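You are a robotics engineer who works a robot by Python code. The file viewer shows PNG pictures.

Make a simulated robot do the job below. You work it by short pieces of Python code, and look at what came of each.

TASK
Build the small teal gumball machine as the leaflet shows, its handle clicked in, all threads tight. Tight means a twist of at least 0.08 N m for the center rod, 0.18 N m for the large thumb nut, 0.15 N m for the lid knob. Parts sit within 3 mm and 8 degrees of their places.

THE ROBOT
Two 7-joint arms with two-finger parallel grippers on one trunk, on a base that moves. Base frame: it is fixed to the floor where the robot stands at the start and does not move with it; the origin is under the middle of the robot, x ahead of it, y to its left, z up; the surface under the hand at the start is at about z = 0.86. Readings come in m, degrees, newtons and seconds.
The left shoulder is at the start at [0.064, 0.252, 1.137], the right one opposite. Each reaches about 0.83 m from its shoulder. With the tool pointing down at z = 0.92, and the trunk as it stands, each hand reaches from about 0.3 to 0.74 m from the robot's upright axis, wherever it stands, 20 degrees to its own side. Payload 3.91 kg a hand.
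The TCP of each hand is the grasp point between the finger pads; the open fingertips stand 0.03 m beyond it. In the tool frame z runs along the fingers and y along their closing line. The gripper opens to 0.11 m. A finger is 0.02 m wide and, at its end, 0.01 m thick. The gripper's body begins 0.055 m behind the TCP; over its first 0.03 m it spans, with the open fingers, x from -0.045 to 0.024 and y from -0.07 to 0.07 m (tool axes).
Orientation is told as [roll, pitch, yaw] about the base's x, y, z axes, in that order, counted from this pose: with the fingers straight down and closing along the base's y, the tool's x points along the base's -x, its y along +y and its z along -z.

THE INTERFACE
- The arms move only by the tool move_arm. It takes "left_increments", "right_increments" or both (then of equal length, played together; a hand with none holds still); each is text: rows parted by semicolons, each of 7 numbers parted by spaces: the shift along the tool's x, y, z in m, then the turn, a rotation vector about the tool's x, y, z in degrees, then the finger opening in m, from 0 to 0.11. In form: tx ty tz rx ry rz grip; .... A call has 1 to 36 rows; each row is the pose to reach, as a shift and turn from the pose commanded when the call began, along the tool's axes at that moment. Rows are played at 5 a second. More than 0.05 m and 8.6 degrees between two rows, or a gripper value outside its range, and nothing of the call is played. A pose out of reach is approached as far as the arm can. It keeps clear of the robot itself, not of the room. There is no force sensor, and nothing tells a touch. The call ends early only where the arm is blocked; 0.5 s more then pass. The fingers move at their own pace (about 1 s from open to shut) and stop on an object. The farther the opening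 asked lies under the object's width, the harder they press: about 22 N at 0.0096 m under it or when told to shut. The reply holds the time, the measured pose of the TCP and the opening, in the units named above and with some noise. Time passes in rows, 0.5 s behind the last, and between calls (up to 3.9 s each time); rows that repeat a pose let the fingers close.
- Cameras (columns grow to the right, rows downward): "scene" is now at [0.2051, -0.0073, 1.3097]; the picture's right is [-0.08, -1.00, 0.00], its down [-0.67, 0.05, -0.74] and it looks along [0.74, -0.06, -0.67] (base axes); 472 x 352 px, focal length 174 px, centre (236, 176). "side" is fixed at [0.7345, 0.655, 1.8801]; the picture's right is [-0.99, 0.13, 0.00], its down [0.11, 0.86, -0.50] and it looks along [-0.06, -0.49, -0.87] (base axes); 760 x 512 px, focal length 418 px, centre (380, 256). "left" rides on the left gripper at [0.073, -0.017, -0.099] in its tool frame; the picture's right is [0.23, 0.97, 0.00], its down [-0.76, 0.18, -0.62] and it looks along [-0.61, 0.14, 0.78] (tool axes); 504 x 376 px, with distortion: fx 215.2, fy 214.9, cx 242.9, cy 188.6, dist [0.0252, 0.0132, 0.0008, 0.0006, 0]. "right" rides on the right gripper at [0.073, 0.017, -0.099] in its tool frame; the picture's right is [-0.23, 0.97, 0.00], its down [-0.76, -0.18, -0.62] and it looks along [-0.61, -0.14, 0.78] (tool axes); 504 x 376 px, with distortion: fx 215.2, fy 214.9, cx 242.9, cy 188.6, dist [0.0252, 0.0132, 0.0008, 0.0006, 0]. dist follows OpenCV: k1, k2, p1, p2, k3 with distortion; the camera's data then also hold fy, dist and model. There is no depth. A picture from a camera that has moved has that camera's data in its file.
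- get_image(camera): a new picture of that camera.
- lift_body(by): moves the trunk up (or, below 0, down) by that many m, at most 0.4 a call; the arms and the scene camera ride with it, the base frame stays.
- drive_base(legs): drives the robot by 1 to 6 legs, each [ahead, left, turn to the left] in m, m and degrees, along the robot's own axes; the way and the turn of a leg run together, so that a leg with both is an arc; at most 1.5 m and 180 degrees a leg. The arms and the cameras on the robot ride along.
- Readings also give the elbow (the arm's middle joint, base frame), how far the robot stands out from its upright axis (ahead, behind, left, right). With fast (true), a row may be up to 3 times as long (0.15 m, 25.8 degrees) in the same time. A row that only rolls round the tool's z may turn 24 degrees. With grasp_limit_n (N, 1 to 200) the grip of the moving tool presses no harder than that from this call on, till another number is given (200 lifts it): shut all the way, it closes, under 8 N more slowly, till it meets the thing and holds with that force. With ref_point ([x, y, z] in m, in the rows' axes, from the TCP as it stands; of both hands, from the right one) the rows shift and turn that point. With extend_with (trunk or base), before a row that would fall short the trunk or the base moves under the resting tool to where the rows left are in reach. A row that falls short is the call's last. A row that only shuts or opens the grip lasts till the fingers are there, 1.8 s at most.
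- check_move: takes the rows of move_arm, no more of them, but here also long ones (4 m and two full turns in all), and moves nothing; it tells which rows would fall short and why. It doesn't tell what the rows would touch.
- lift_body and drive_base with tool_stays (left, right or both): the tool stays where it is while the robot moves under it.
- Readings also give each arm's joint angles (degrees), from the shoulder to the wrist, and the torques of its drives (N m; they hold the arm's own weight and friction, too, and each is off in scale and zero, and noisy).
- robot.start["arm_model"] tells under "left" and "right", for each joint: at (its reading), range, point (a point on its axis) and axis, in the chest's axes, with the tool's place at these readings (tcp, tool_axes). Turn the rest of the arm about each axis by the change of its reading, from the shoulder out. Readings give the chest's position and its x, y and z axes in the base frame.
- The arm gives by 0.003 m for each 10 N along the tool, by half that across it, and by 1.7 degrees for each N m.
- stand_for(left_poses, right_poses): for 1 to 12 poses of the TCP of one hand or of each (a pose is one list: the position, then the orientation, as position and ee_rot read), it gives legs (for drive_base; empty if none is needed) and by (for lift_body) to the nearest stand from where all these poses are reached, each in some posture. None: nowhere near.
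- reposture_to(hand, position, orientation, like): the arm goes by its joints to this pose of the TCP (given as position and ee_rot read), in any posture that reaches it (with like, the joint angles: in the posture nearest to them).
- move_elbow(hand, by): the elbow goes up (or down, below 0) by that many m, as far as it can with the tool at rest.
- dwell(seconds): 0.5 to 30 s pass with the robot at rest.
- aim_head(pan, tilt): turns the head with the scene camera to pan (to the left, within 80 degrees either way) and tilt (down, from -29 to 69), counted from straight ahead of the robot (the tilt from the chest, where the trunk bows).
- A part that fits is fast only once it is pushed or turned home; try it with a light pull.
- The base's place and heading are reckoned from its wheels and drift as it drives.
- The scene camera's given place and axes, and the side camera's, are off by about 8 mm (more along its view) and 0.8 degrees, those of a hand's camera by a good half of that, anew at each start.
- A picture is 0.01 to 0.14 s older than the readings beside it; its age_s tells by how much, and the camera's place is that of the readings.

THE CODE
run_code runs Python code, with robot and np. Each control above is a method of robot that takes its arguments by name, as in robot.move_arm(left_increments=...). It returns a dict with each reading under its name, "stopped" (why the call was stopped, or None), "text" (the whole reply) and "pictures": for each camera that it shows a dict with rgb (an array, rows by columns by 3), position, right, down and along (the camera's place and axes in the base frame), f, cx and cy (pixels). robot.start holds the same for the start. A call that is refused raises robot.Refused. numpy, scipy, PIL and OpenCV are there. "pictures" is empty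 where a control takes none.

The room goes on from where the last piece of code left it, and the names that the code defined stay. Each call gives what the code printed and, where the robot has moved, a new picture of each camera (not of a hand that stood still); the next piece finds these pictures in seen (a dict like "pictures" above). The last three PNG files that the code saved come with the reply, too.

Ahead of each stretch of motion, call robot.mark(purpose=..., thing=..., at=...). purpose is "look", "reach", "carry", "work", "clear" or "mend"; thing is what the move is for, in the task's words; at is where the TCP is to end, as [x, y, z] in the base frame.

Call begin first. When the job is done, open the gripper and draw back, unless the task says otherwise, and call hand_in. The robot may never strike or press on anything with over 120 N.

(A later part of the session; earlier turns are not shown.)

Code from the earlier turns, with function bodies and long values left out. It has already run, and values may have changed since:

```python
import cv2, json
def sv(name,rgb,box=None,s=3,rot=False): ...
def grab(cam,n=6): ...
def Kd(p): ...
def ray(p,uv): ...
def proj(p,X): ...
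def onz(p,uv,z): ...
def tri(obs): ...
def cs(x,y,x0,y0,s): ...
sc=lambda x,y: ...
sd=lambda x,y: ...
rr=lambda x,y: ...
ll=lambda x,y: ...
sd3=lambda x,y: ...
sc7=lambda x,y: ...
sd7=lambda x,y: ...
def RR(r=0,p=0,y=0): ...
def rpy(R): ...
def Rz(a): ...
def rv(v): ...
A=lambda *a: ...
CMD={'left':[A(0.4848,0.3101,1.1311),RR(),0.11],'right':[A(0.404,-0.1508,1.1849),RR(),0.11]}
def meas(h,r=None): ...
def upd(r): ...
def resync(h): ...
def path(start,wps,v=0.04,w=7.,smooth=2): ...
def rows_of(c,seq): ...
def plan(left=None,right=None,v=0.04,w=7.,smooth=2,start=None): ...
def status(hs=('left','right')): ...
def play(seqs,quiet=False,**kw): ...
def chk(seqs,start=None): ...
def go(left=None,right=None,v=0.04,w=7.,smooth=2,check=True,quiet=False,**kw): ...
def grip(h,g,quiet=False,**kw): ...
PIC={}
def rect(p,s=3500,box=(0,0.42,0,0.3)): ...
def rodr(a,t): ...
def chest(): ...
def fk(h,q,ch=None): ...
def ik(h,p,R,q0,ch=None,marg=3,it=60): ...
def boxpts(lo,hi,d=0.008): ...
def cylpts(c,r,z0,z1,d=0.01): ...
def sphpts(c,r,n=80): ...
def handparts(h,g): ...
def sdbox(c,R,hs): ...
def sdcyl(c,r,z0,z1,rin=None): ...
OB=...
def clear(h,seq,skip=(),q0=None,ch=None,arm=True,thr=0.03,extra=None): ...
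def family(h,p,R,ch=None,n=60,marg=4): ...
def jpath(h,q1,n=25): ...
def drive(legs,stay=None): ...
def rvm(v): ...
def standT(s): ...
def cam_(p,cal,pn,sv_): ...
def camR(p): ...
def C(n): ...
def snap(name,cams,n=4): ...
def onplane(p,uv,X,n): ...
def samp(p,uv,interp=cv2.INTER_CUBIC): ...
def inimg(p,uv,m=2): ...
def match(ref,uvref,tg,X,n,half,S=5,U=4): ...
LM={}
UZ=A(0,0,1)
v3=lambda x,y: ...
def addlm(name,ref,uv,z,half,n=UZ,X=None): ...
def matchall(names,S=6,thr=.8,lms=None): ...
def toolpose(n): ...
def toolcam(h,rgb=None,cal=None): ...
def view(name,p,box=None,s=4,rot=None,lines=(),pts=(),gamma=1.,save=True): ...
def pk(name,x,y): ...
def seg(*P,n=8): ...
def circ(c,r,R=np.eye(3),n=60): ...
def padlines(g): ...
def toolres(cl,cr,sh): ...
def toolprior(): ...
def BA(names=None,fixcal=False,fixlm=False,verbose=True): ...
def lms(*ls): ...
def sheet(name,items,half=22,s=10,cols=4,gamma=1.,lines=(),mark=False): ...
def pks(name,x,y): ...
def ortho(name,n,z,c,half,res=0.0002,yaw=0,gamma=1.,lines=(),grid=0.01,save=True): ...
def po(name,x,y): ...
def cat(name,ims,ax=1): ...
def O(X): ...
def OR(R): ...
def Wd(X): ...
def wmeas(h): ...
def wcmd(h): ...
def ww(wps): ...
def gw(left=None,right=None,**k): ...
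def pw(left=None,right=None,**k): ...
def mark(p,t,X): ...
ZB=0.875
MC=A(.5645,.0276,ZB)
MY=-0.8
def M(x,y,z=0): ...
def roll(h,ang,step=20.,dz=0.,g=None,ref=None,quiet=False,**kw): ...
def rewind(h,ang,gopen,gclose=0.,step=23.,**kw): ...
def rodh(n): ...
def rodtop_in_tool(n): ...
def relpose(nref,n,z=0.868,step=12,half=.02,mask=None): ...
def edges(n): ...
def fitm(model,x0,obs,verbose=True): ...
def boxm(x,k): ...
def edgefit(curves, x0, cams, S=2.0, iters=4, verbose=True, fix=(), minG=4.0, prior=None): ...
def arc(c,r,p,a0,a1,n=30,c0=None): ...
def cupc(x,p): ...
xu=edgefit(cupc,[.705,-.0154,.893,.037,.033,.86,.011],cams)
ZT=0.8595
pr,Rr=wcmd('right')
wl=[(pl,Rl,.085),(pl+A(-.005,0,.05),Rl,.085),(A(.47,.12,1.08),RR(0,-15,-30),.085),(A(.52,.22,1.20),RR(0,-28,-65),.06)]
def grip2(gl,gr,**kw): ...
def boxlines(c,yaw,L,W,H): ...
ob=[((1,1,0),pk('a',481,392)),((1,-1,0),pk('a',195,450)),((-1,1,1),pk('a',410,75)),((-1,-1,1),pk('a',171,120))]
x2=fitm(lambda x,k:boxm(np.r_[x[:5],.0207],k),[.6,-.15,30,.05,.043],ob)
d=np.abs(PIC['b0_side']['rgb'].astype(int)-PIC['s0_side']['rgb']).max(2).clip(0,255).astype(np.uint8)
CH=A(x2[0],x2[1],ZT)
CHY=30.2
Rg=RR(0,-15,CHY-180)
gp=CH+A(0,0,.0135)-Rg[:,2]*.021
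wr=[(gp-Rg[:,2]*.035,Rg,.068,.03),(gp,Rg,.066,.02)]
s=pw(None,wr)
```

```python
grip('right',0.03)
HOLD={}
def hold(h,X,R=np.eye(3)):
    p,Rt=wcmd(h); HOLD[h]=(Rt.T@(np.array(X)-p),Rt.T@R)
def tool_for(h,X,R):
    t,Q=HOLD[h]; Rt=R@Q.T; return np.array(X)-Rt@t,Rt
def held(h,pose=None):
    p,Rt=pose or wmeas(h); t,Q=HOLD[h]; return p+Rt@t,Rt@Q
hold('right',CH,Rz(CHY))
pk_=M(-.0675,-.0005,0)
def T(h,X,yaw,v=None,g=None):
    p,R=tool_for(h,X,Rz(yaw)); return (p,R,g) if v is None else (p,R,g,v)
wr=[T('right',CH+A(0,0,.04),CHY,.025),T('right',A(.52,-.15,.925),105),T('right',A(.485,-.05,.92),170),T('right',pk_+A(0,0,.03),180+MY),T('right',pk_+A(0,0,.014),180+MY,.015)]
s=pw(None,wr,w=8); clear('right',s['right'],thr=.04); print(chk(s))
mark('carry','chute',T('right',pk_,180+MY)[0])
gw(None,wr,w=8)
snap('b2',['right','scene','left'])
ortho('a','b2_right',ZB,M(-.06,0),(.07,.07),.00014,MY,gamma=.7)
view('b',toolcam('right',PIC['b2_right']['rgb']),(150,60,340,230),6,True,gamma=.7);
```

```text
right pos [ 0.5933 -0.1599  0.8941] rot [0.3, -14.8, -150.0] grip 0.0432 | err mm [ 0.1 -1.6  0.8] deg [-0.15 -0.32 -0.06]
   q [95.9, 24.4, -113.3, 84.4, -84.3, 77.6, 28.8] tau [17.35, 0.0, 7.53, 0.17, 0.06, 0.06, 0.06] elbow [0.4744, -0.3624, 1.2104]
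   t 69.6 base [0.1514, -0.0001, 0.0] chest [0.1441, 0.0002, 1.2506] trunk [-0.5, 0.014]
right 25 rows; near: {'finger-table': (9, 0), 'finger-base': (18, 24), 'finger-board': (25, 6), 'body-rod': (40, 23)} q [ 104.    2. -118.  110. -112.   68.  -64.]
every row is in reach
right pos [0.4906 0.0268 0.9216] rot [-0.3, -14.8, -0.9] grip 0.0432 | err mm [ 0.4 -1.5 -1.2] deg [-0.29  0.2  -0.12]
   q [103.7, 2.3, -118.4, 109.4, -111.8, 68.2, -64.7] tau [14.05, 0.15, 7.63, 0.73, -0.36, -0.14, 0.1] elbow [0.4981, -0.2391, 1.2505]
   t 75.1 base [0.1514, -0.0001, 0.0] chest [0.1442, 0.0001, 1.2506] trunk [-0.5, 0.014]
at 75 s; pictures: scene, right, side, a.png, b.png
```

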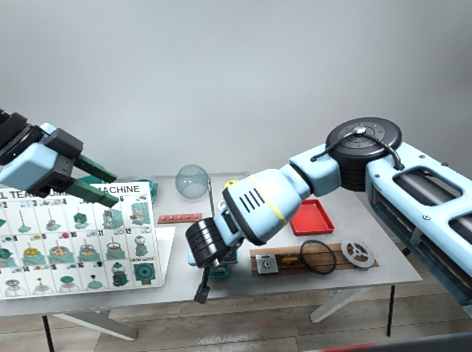

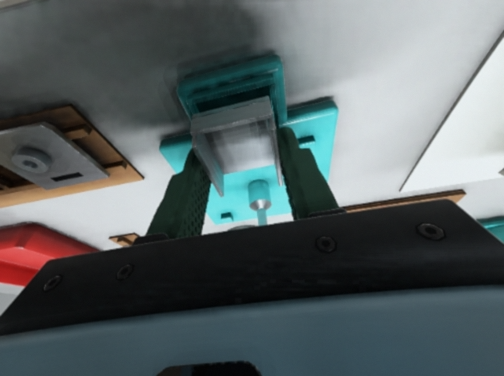

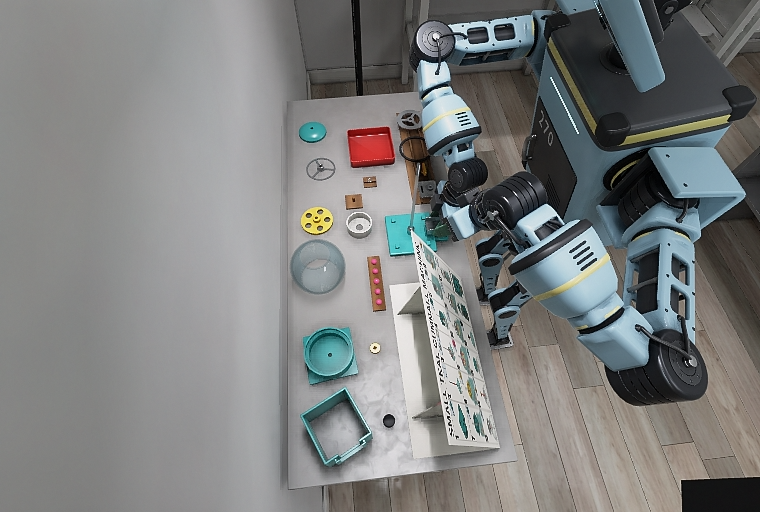

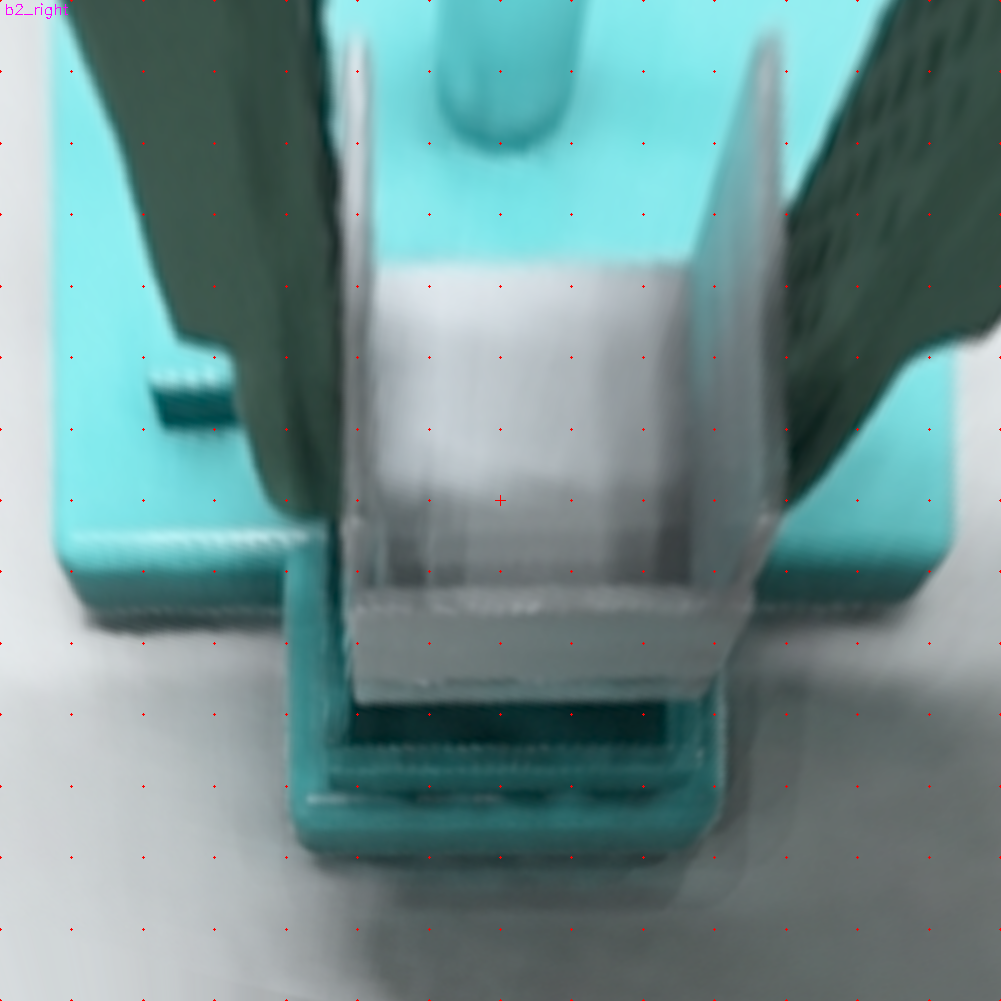

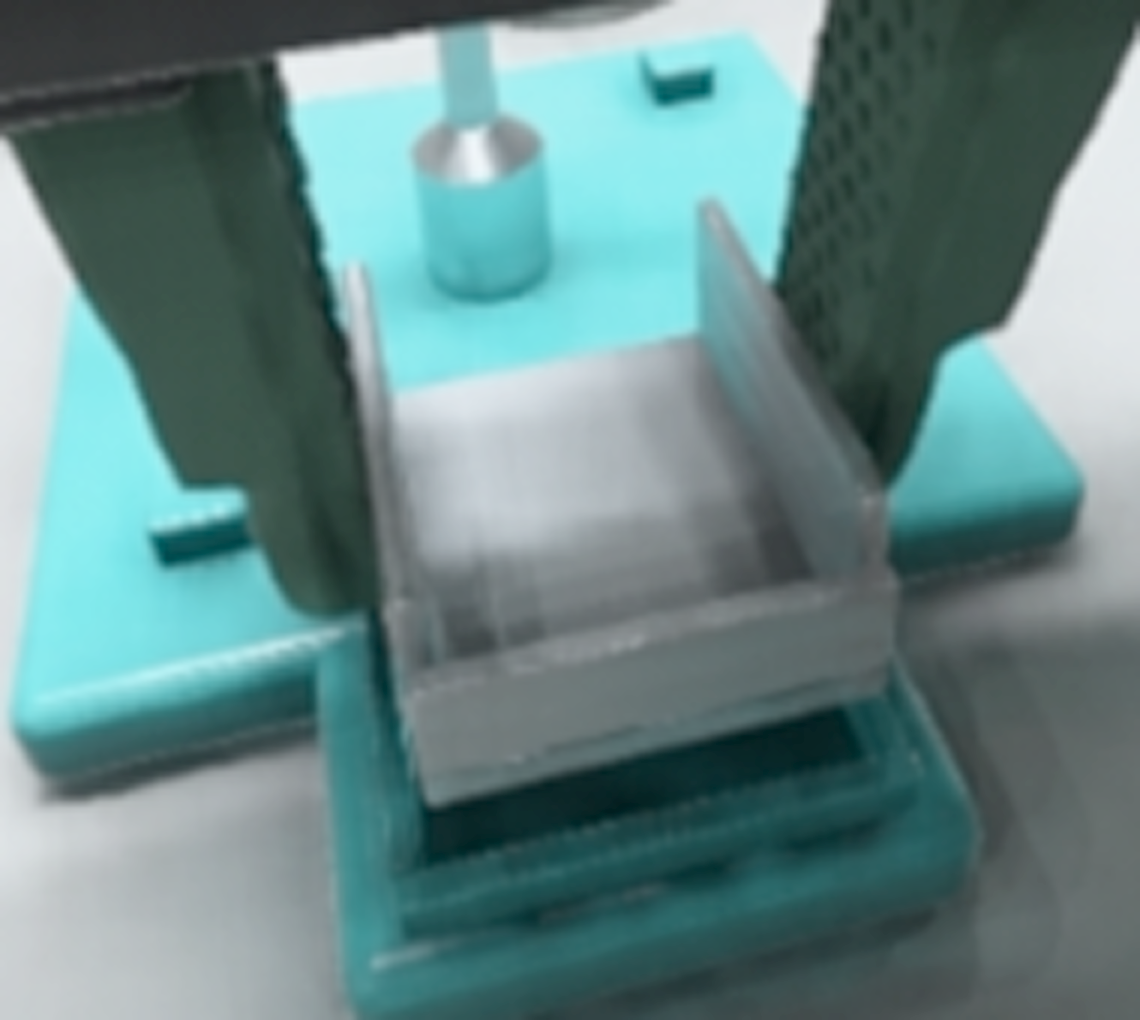

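```python
pc=C('b2_right'); q=lambda x,y:(pc,pk('b',x,y)[1])
def toM(X): return (np.array(X)-MC)@Rz(MY)
for nm,u,z in [('rim out base L',(403,940),0),('rim out base R',(915,810),0),('rim top in L',(425,866),.004),('rim top in R',(868,757),.004),('rim top out L',(400,903),.004),('rim top out R',(920,768),.004),('coupler front',(492,300),0),('tab nl',(163,566),0)]: print(nm,toM(onz(*q(*u),ZB+z))*1e3)
zc=held('right')[0][2]; print('held',toM(held('right')[0])*1e3)
for nm,u,z in [('bot L',(428,808),0),('bot R',(888,690),0),('top rear L',(345,262),.0207),('top rear R',(718,198),.0207),('floor rear L',(395,392),.002),('floor rear R',(699,334),.002)]: print(nm,toM(onz(*q(*u),zc+z))*1e3)
```

```text
rim out base L [-100.4925   24.0378    0.    ]
rim out base R [-100.5775  -25.6287    0.    ]
rim top in L [-96.4763  21.0392   4.    ]
rim top in R [-96.5411 -22.2254   4.    ]
rim top out L [-99.2604  23.6442   4.    ]
rim top out R [-98.8342 -26.5358   4.    ]
coupler front [-10.8526   0.6617   0.    ]
tab nl [-49.8091  47.1773   0.    ]
held [-67.1566  -2.214   12.7972]
bot L [-96.3271  19.6696  12.7972]
bot R [-95.5922 -23.9156  12.7972]
top rear L [-41.466   19.5115  33.4972]
top rear R [-41.7261 -24.333   33.4972]
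floor rear L [-43.6524  16.6853  14.7972]
floor rear R [-43.678  -21.4212  14.7972]
at 75 s; pictures: none, as the robot has not moved
```

```python
p0,R_=wcmd('right'); pt=p0+A(.0004,.0014,0)
gw(None,[(pt+A(0,0,-.004),None,None,.005),(pt+A(0,0,-.011),None,None,.005)])
snap('b3',['right'])
mark('clear','chute',pt+A(0,0,.03))
grip('right',.062)
snap('b4',['right'])
cat('a',[view('a%d'%i,toolcam('right',PIC[n]['rgb']),(165,60,315,230),5,True,gamma=.7,save=False) for i,n in enumerate(['b3_right','b4_right'])])
```

```text
right pos [0.4914 0.0283 0.9149] rot [0.0, -15.3, -1.1] grip 0.0432 | err mm [ 0.8 -1.4  3.1] deg [-0.01 -0.3  -0.24]
   q [102.8, 1.8, -119.0, 108.6, -113.0, 67.9, -64.2] tau [11.44, -1.28, 6.08, 0.44, -0.08, -0.38, 0.03] elbow [0.4977, -0.2368, 1.2461]
   t 76.3 base [0.1514, -0.0001, 0.0] chest [0.1438, 0.0, 1.2506] trunk [-0.5, 0.014]
right pos [0.4913 0.029  0.9125] rot [-0.1, -14.8, -1.1] grip 0.0623 | err mm [ 0.7 -0.7  0.7] deg [-0.09  0.2  -0.26]
   q [102.5, 1.8, -119.1, 108.3, -113.0, 67.6, -64.4] tau [13.87, 0.16, 7.9, 0.29, -0.15, -0.14, 0.01] elbow [0.4961, -0.2321, 1.2436]
   t 76.9 base [0.1515, -0.0001, 0.0] chest [0.1444, 0.0003, 1.2505] trunk [-0.5, 0.014]
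at 77 s; pictures: scene, right, side, a.png
```

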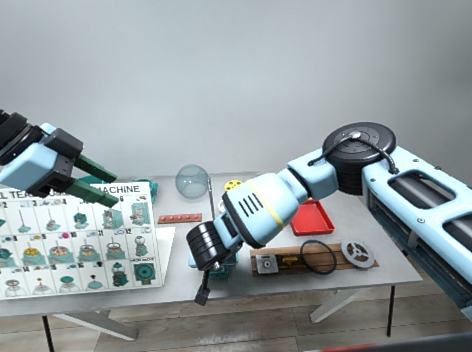

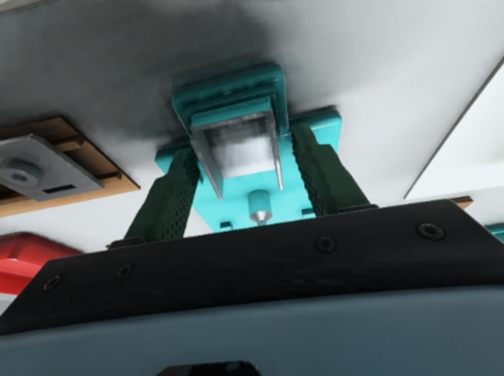

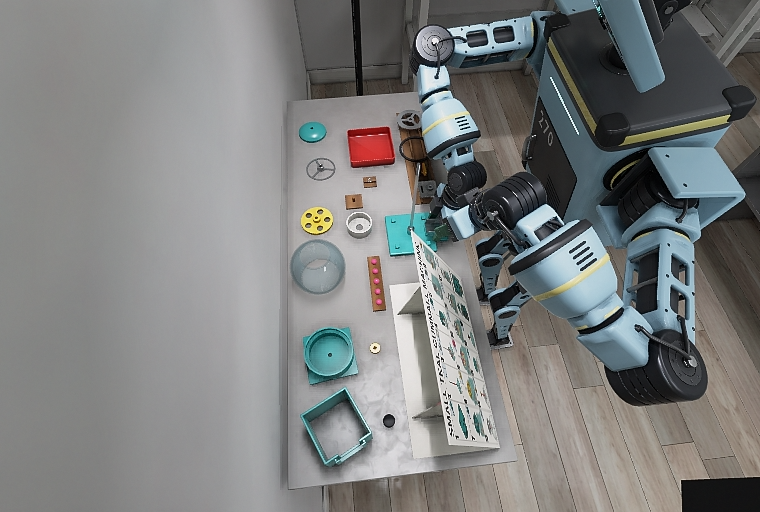

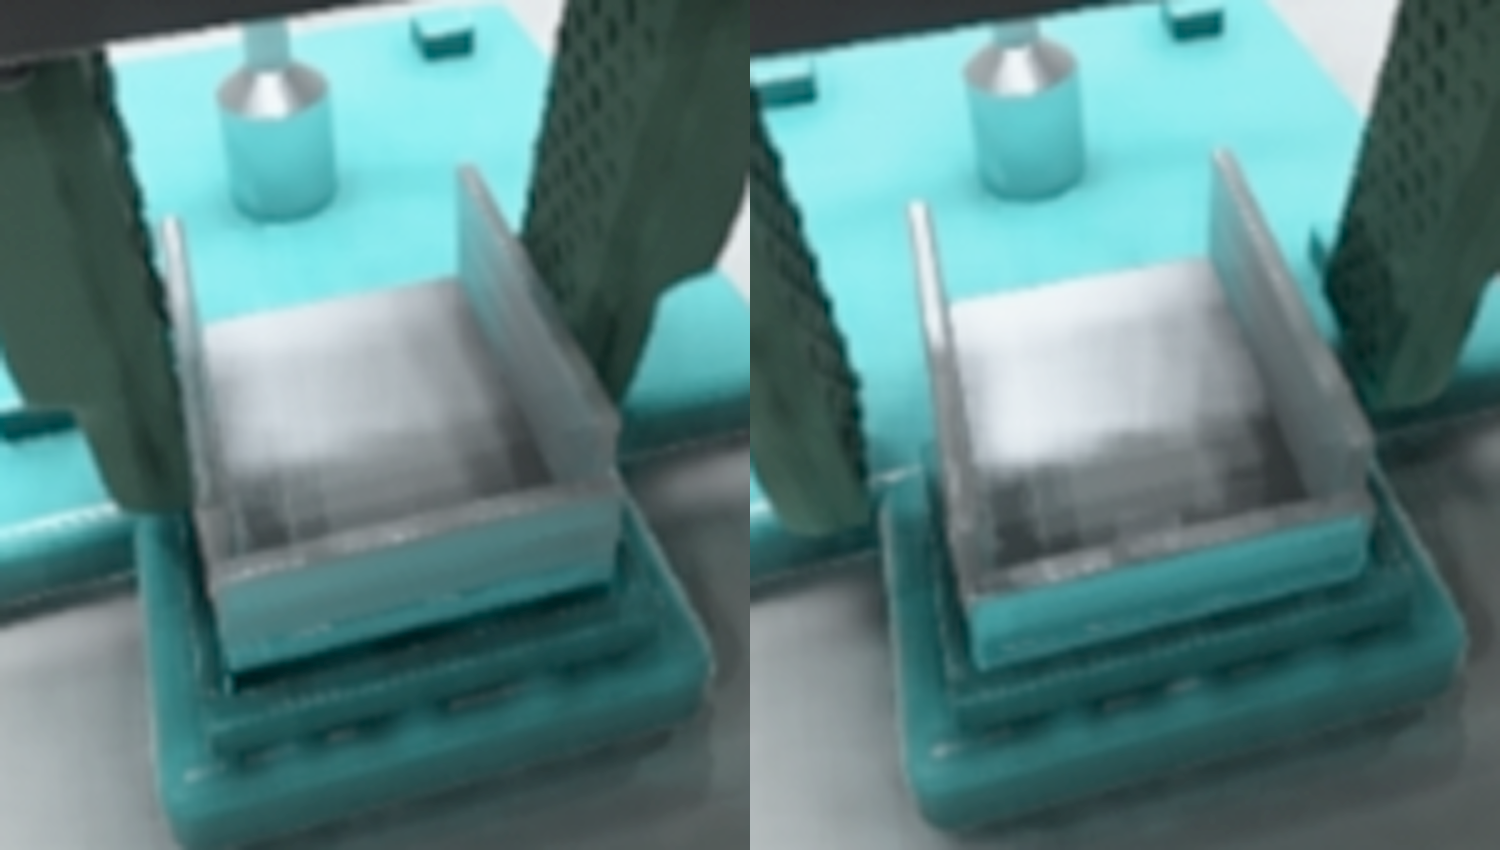

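```python
snap('b4',['left','scene'])
pc=C('b4_right'); q=lambda x,y:(pc,pk('a1',x-750,y)[1])
for nm,u,z in [('rim out base L',(960,738),0),('rim out base R',(1408,623),0),('coupler front',(1035,199),0),('tab fr near',(1222,35),0)]: print(nm,toM(onz(*q(*u),ZB+z))*1e3)
for nm,u,z in [('lip top L',(968,602),.012),('lip top R',(1371,510),.012),('top rear L',(909,203),.0207),('top rear R',(1228,150),.0207),('floor rear L',(950,303),.002),('floor rear R',(1212,258),.002)]:
    print(nm,[np.round(toM(onz(*q(*u),ZB+z+dz))*1e3,1) for dz in(0,.005)])
Lc=[seg(M(-.096,.0215,z),M(-.096,-.0225,z),M(-.042,-.0225,z),M(-.042,.0215,z),M(-.096,.0215,z)) for z in(0,.0207)]
sheet('b',[(n,M(-.068,0,.01)) for n in ['b4_left','b4_right']],50,7,cols=2,lines=Lc,gamma=.7)
```

```text
rim out base L [-99.5217  24.6786   0.    ]
rim out base R [-99.4022 -25.6671   0.    ]
coupler front [-6.7873  0.6076  0.    ]
tab fr near [ 41.3853 -49.4948   0.    ]
lip top L [array([-92.2,  21.4,  12. ]), array([-95.7,  21.1,  17. ])]
lip top R [array([-92.5, -23.3,  12. ]), array([-96. , -21.3,  17. ])]
top rear L [array([-31. ,  21.3,  20.7]), array([-38.2,  21.1,  25.7])]
top rear R [array([-32. , -26.6,  20.7]), array([-39.1, -24.2,  25.7])]
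floor rear L [array([-32.7,  18.2,   2. ]), array([-38.6,  18.2,   7. ])]
floor rear R [array([-34. , -23.5,   2. ]), array([-39.8, -21.7,   7. ])]
at 77 s; pictures: b.png
```

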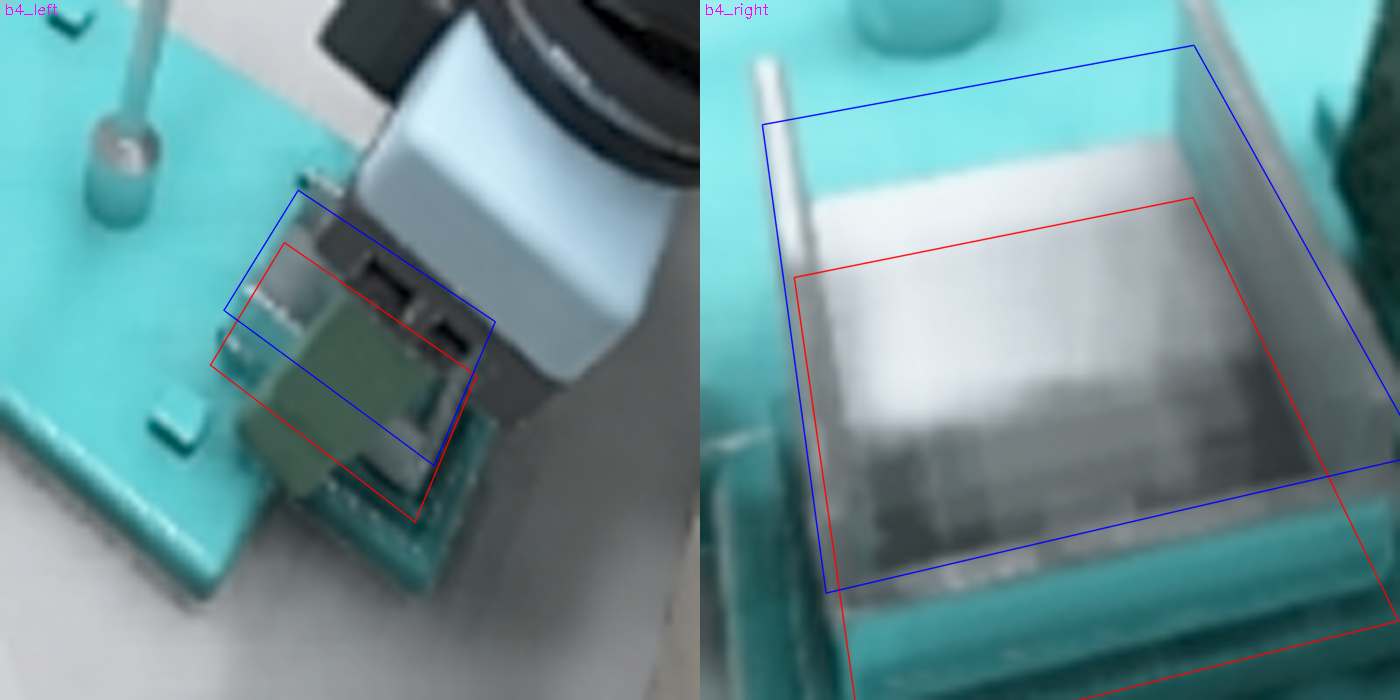

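```python
p0,R_=wcmd('right')
mark('mend','chute',p0+A(-.0015,0,.002))
gw(None,[(p0+A(0,0,.002),None,.05)],smooth=0,quiet=True)
grip('right',.034,quiet=True)
gw(None,[(p0+A(-.0017,0,.002),None,None,.002)],smooth=1)
grip('right',.062)
snap('b5',['right','left'])
sheet('b',[(n,M(-.068,0,.01)) for n in ['b5_left','b5_right']],58,6,cols=2,lines=Lc,gamma=.7)
```

```text
right pos [0.4888 0.0284 0.9139] rot [0.0, -14.9, -1.0] grip 0.0429 | err mm [-0.1 -1.3  0.1] deg [ 0.    0.1  -0.14]
   q [102.7, 2.0, -118.9, 108.9, -112.9, 67.8, -64.2] tau [14.47, 0.23, 7.41, 0.59, -0.24, 0.02, 0.11] elbow [0.4976, -0.2373, 1.2463]
   t 78.8 base [0.1515, -0.0001, 0.0] chest [0.1442, 0.0002, 1.2505] trunk [-0.5, 0.014]
right pos [0.4888 0.0283 0.9139] rot [0.0, -14.9, -1.0] grip 0.0619 | err mm [-0.1 -1.4  0.1] deg [ 0.    0.1  -0.14]
   q [102.7, 2.0, -118.9, 108.9, -112.9, 67.8, -64.2] tau [14.2, -0.2, 7.5, 0.83, -0.23, -0.01, 0.02] elbow [0.4972, -0.2381, 1.2468]
   t 79.4 base [0.1514, -0.0001, 0.0] chest [0.1442, 0.0002, 1.2506] trunk [-0.5, 0.014]
at 79 s; pictures: scene, side, b.png
```

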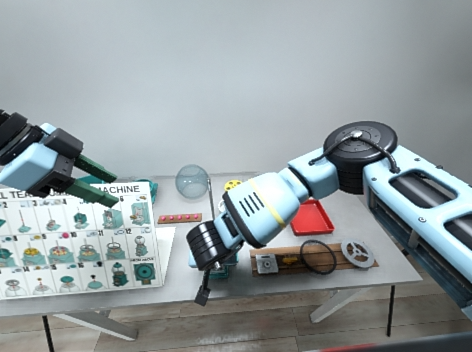

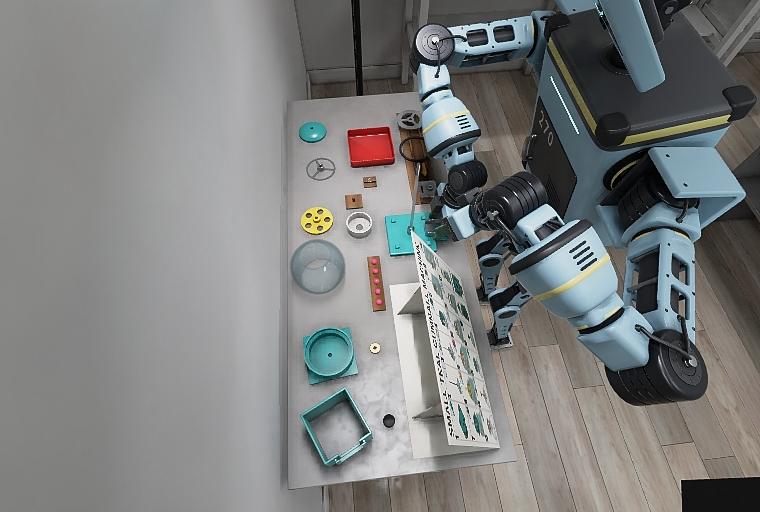

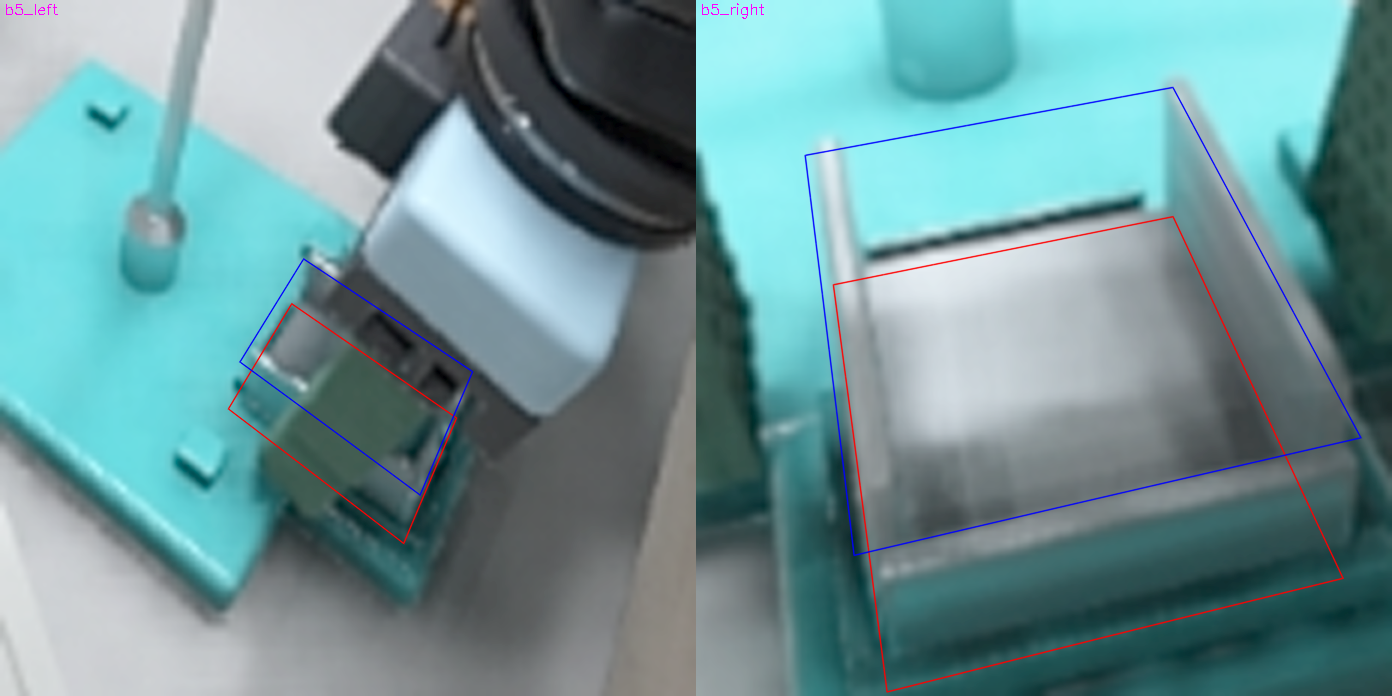

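```python
OB['chute']=sdbox(M(-.069,0,.0105),Rz(MY),A(.027,.022,.0105))
CU=A(xu[0],xu[1],ZT); Rg=RR(0,-42,36); gp=CU+A(0,0,.018)-Rg[:,2]*.02
p0,R_=wcmd('right')
wr=[(p0+A(-.008,0,.045),R_,.07,.03),(A(.50,-.09,.98),RR(0,-22,12),.09),(A(.60,-.11,.97),RR(0,-36,32),.1),(gp-Rg[:,2]*.045,Rg,.1)]
s=pw(None,wr+[(gp,Rg,.1)]); clear('right',s['right']); print(chk(s))
mark('reach','white cup',gp)
gw(None,wr)
snap('c0',['right','scene'])
cupl=lambda c:[circ(np.array(c)+A(0,0,.029),.036),circ(c,.036)]
view('a','c0_right',(140,60,360,240),5,True,lines=cupl(CU));
```

```text
right 14 rows; near: {'finger-table': (4, 13), 'finger-chute': (9, 0), 'finger-cup': (14, 13), 'finger-base': (18, 0), 'cam-board': (28, 12)} q [  99.   17. -127.   88. -147.   29.  -99.]
every row is in reach
right pos [ 0.6708 -0.042   0.9265] rot [-0.3, -41.7, 36.0] grip 0.0996 | err mm [ 1.  -1.1  0.7] deg [-0.36  0.11 -0.14]
   q [100.1, 24.2, -121.0, 99.1, -145.1, 35.8, -104.2] tau [16.54, -0.13, 8.4, 0.63, -0.47, -0.21, 0.09] elbow [0.4782, -0.3644, 1.2282]
   t 82.4 base [0.1514, -0.0001, 0.0] chest [0.1442, 0.0006, 1.2501] trunk [-0.5, 0.014]
at 82 s; pictures: scene, right, side, a.png
```

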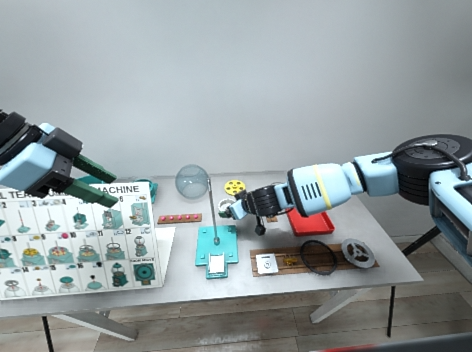

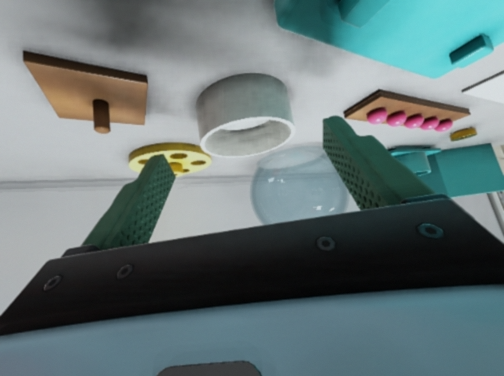

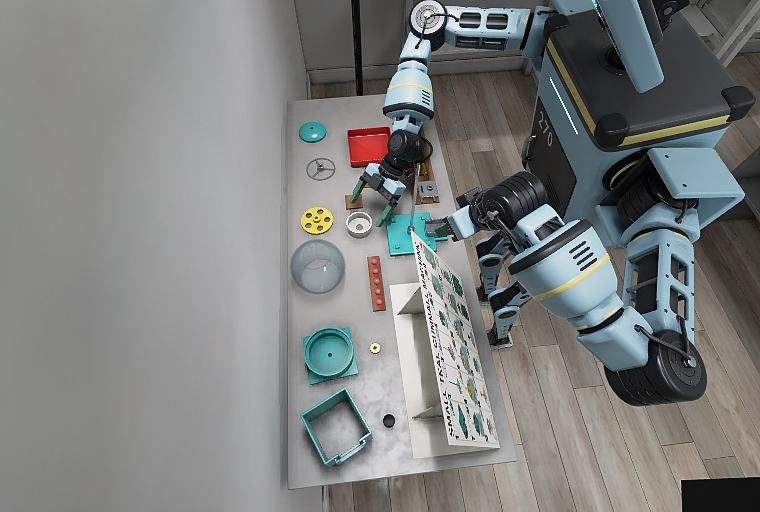

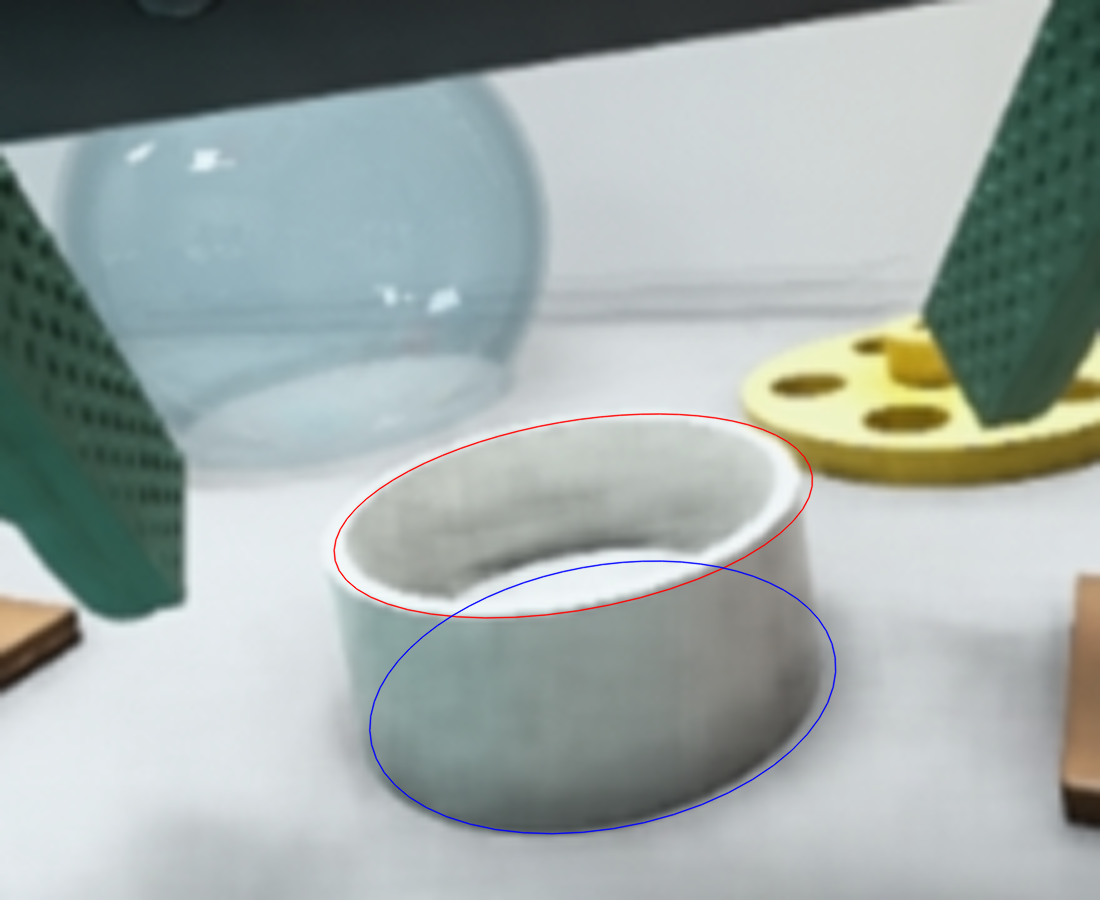

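```python
gw(None,[(gp,Rg,.095,.025)],quiet=True)
grip('right',0.055)
hold('right',CU,Rz(36)); OB.pop('cup')
snap('c1',['right'])
wr=[T('right',CU+A(0,0,.04),36,.03),T('right',CU+A(-.01,-.01,.29),36,.045),T('right',A(.66,-.01,1.185),33,.04),T('right',A(MC[0],MC[1],1.185),25,.03),T('right',A(MC[0],MC[1],1.168),25,.015)]
cupP=(cylpts((0,0),.036,0,.029,.006))@HOLD['right'][1].T+HOLD['right'][0]
s=pw(None,wr+[T('right',MC,25)]); clear('right',s['right']); print(chk(s))
s=pw(None,wr); clear('right',s['right'],extra=cupP)
mark('carry','white cup',T('right',MC,25)[0])
gw(None,wr)
snap('c2',['right','scene','left','side'])
X,_=held('right'); print(toM(X))
sheet('a',[(n,X+A(0,0,.0)) for n in ['c2_right','c2_left','c2_scene','c2_side']],55,4,lines=cupl(X)+[seg(MC+A(0,0,.2),MC+A(0,0,.284))],cols=4)
```

```text
right pos [ 0.6955 -0.0247  0.8929] rot [-0.2, -41.9, 35.9] grip 0.0697 | err mm [ 1.3 -1.5  0.5] deg [-0.18 -0.01 -0.17]
   q [95.7, 18.9, -121.1, 88.5, -144.7, 31.6, -105.6] tau [17.42, -0.34, 7.77, 0.41, -0.38, -0.32, 0.02] elbow [0.4837, -0.3322, 1.2007]
   t 84.3 base [0.1514, -0.0001, 0.0] chest [0.1442, 0.0006, 1.2501] trunk [-0.5, 0.014]
right 23 rows; near: {'finger-base': (4, 22), 'finger-chute': (9, 22), 'finger-table': (12, 0), 'body-rod': (13, 17), 'finger-rod': (24, 14)} q [ 107.    3. -134.  114. -155.   59.  -59.]
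every row is in reach
right 15 rows; near: {'load-table': (8, 0), 'finger-table': (12, 0), 'load-rod': (27, 11), 'finger-rod': (27, 14)} q [ 145.   15. -114.  122. -104.   53.  -89.]
right pos [0.5515 0.0212 1.2018] rot [0.2, -41.7, 24.9] grip 0.0697 | err mm [ 0.5 -0.9  0.9] deg [0.01 0.33 0.1 ]
   q [144.1, 15.7, -113.0, 122.0, -103.8, 53.8, -89.2] tau [11.85, 1.46, 6.49, -3.87, -0.68, -0.08, 0.1] elbow [0.4092, -0.3145, 1.4641]
   t 87.7 base [0.1514, -0.0001, 0.0] chest [0.1436, 0.0004, 1.2516] trunk [-0.5, 0.014]
[ 0.0004 -0.0009  0.2939]
at 88 s; pictures: scene, right, side, a.png
```

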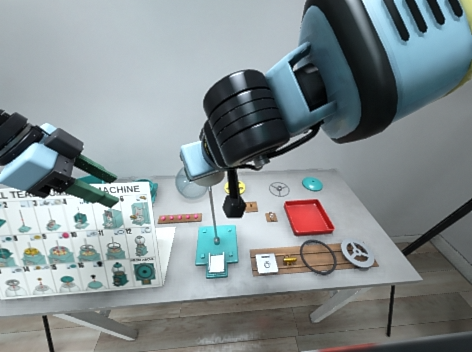

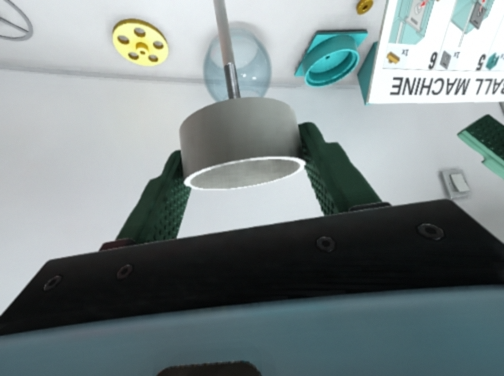

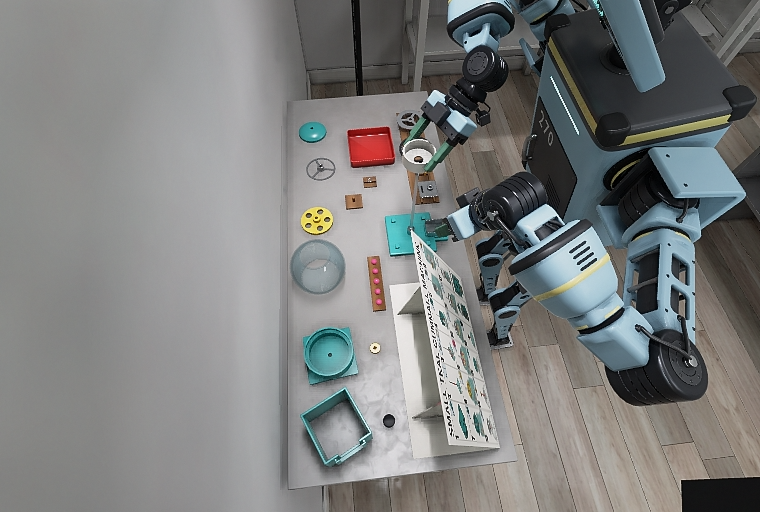

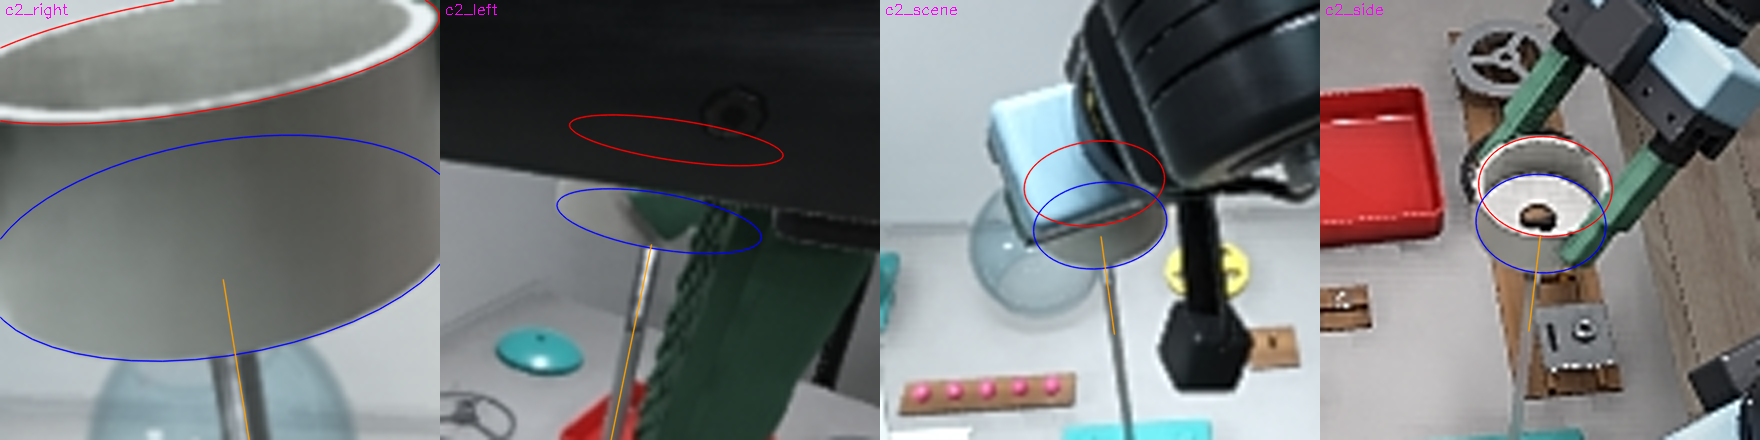

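```python
wr=[T('right',MC+A(0,0,.27),25,.015),T('right',MC+A(0,0,.036),25,.035)]
gw(None,wr)
snap('c3',['right','scene','left','side'])
X,_=held('right'); print(toM(X))
cams=[C(n) for n in ['c3_right','c3_left']]
def cupc2(x,p): return [arc((x[0],x[1],x[2]+.029),.0358,p,-180,180,50),arc((x[0],x[1],x[2]),.0358,p,-50,50,20)]
xx=edgefit(cupc2,X,cams,S=3); print(toM(xx))
def rodc(x,p,z0=.06,z1=.2):
    d=p['position']-A(x[0],x[1],0); d[2]=0; d/=np.linalg.norm(d); n=np.cross(UZ,d)
    return [seg(A(x[0],x[1],ZB+z0)+s*x[2]*n,A(x[0],x[1],ZB+z1)+s*x[2]*n,n=25) for s in(1,-1)]
xr=edgefit(lambda x,p:rodc(x,p,.085,.2) if p['cam']=='left' else rodc(x,p,.068,.09),[MC[0],MC[1],.0038],cams,S=2.5); print(toM(xr))
sheet('a',[(n,X+A(0,0,.015)) for n in ['c3_right','c3_left']],75,5,lines=[circ(xx+A(0,0,.029),.0358),circ(xx,.0358),circ(xx+A(0,0,.002),.011),seg(MC+A(0,0,0),MC+A(0,0,.2))],cols=2)
```

```text
right pos [0.5524 0.0204 0.9457] rot [-0.2, -41.9, 25.1] grip 0.0697 | err mm [ 1.4 -1.7  1.8] deg [-0.18  0.03  0.03]
   q [111.1, 5.2, -130.9, 117.5, -150.4, 59.9, -62.3] tau [14.22, 0.39, 6.62, 0.57, -0.59, 0.13, 0.04] elbow [0.4959, -0.2601, 1.2893]
   t 90.4 base [0.1514, -0.0001, 0.0] chest [0.1438, 0.0009, 1.2513] trunk [-0.5, 0.014]
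[ 0.0014 -0.0018  0.0378]
[0.5647 0.0257 0.9125] n 109 med 0.27
[ 0.0003 -0.0019  0.0375]
[0.5642 0.0275 0.0038] n 95 med 0.16
[-0.0003 -0.0002 -0.8712]
at 90 s; pictures: scene, right, side, a.png
```

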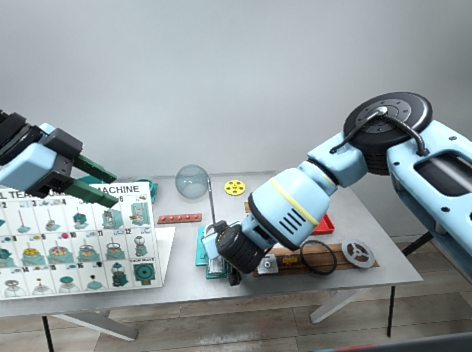

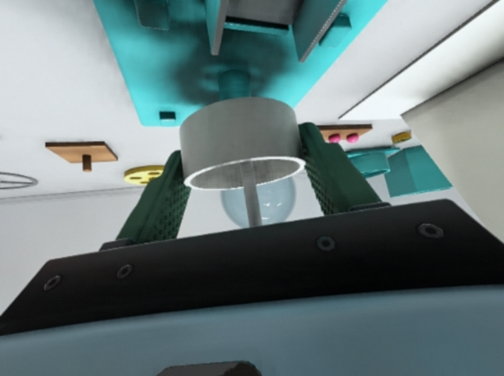

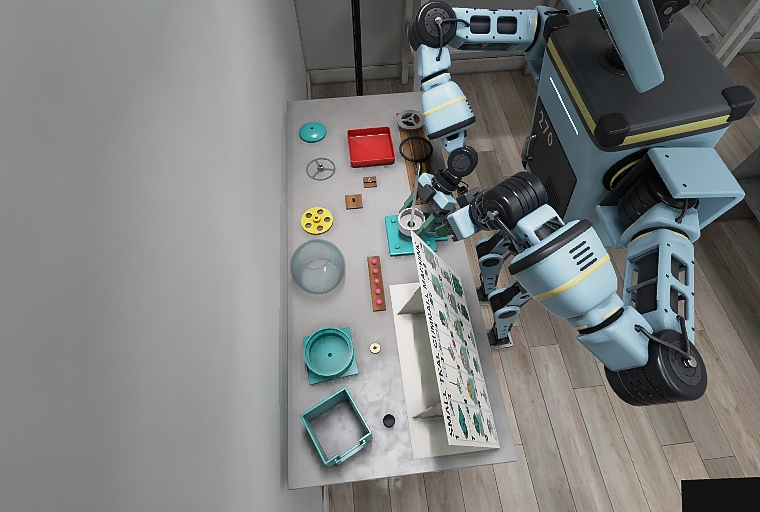

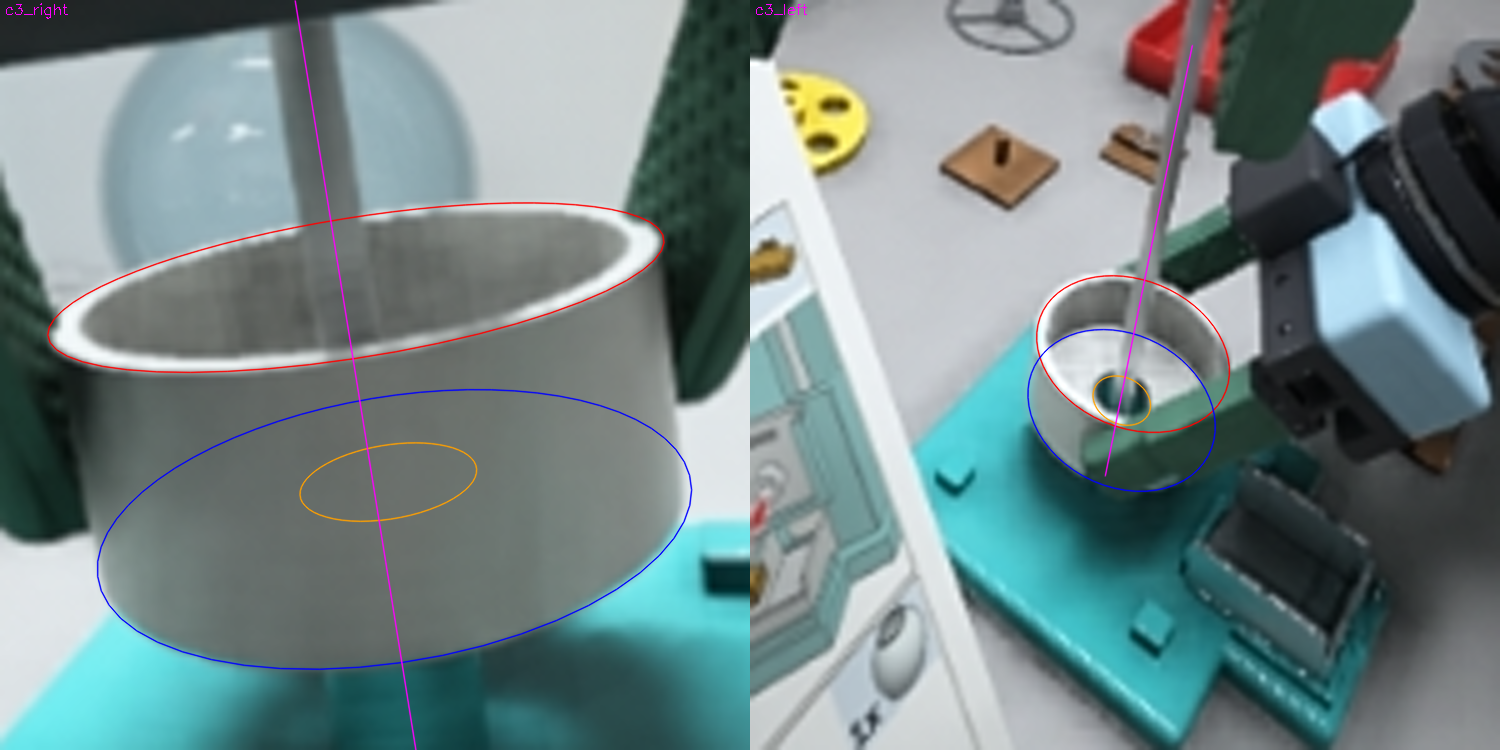

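```python
p0,R_=wcmd('right'); pt=p0+A(-.0005,.0018,0)
gw(None,[(pt+A(0,0,-.006),None,None,.006),(pt+A(0,0,-.0368),None,None,.01)])
mark('clear','white cup',pt-R_[:,2]*.06)
grip('right',.088)
CMD['right'][0]=CMD['right'][0]+A(.001,-.0014,.0004); CMD['left'][0]=CMD['left'][0]+A(.0012,-.0012,-.0007)
snap('c4',['right','left'])
sheet('a',[(n,MC+A(0,0,.015)) for n in ['c4_right','c4_left']],75,5,lines=[circ(MC+A(0,0,.029),.0358),circ(MC,.0358),seg(MC+A(0,0,0),MC+A(0,0,.2))],cols=2)
```

```text
right pos [0.5511 0.0228 0.91  ] rot [-0.1, -42.0, 25.0] grip 0.0696 | err mm [ 0.6 -1.1  2.9] deg [-0.07 -0.03 -0.01]
   q [103.4, 5.7, -130.8, 113.3, -155.1, 61.0, -64.3] tau [11.51, -0.41, 5.51, 0.5, -0.29, -0.42, 0.01] elbow [0.4992, -0.2617, 1.2449]
   t 92.0 base [0.1514, -0.0001, 0.0] chest [0.1431, 0.0005, 1.2518] trunk [-0.5, 0.014]
right pos [0.5511 0.0224 0.9073] rot [-0.1, -42.0, 25.0] grip 0.0883 | err mm [ 0.6 -1.5  0.2] deg [-0.07 -0.03 -0.01]
   q [103.2, 5.7, -130.9, 113.3, -155.4, 61.2, -64.2] tau [14.43, -0.03, 6.88, 0.99, -0.57, 0.13, 0.07] elbow [0.498, -0.2607, 1.2466]
   t 92.7 base [0.1515, -0.0001, 0.0] chest [0.1435, 0.0007, 1.2516] trunk [-0.5, 0.014]
at 93 s; pictures: scene, right, side, a.png
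```

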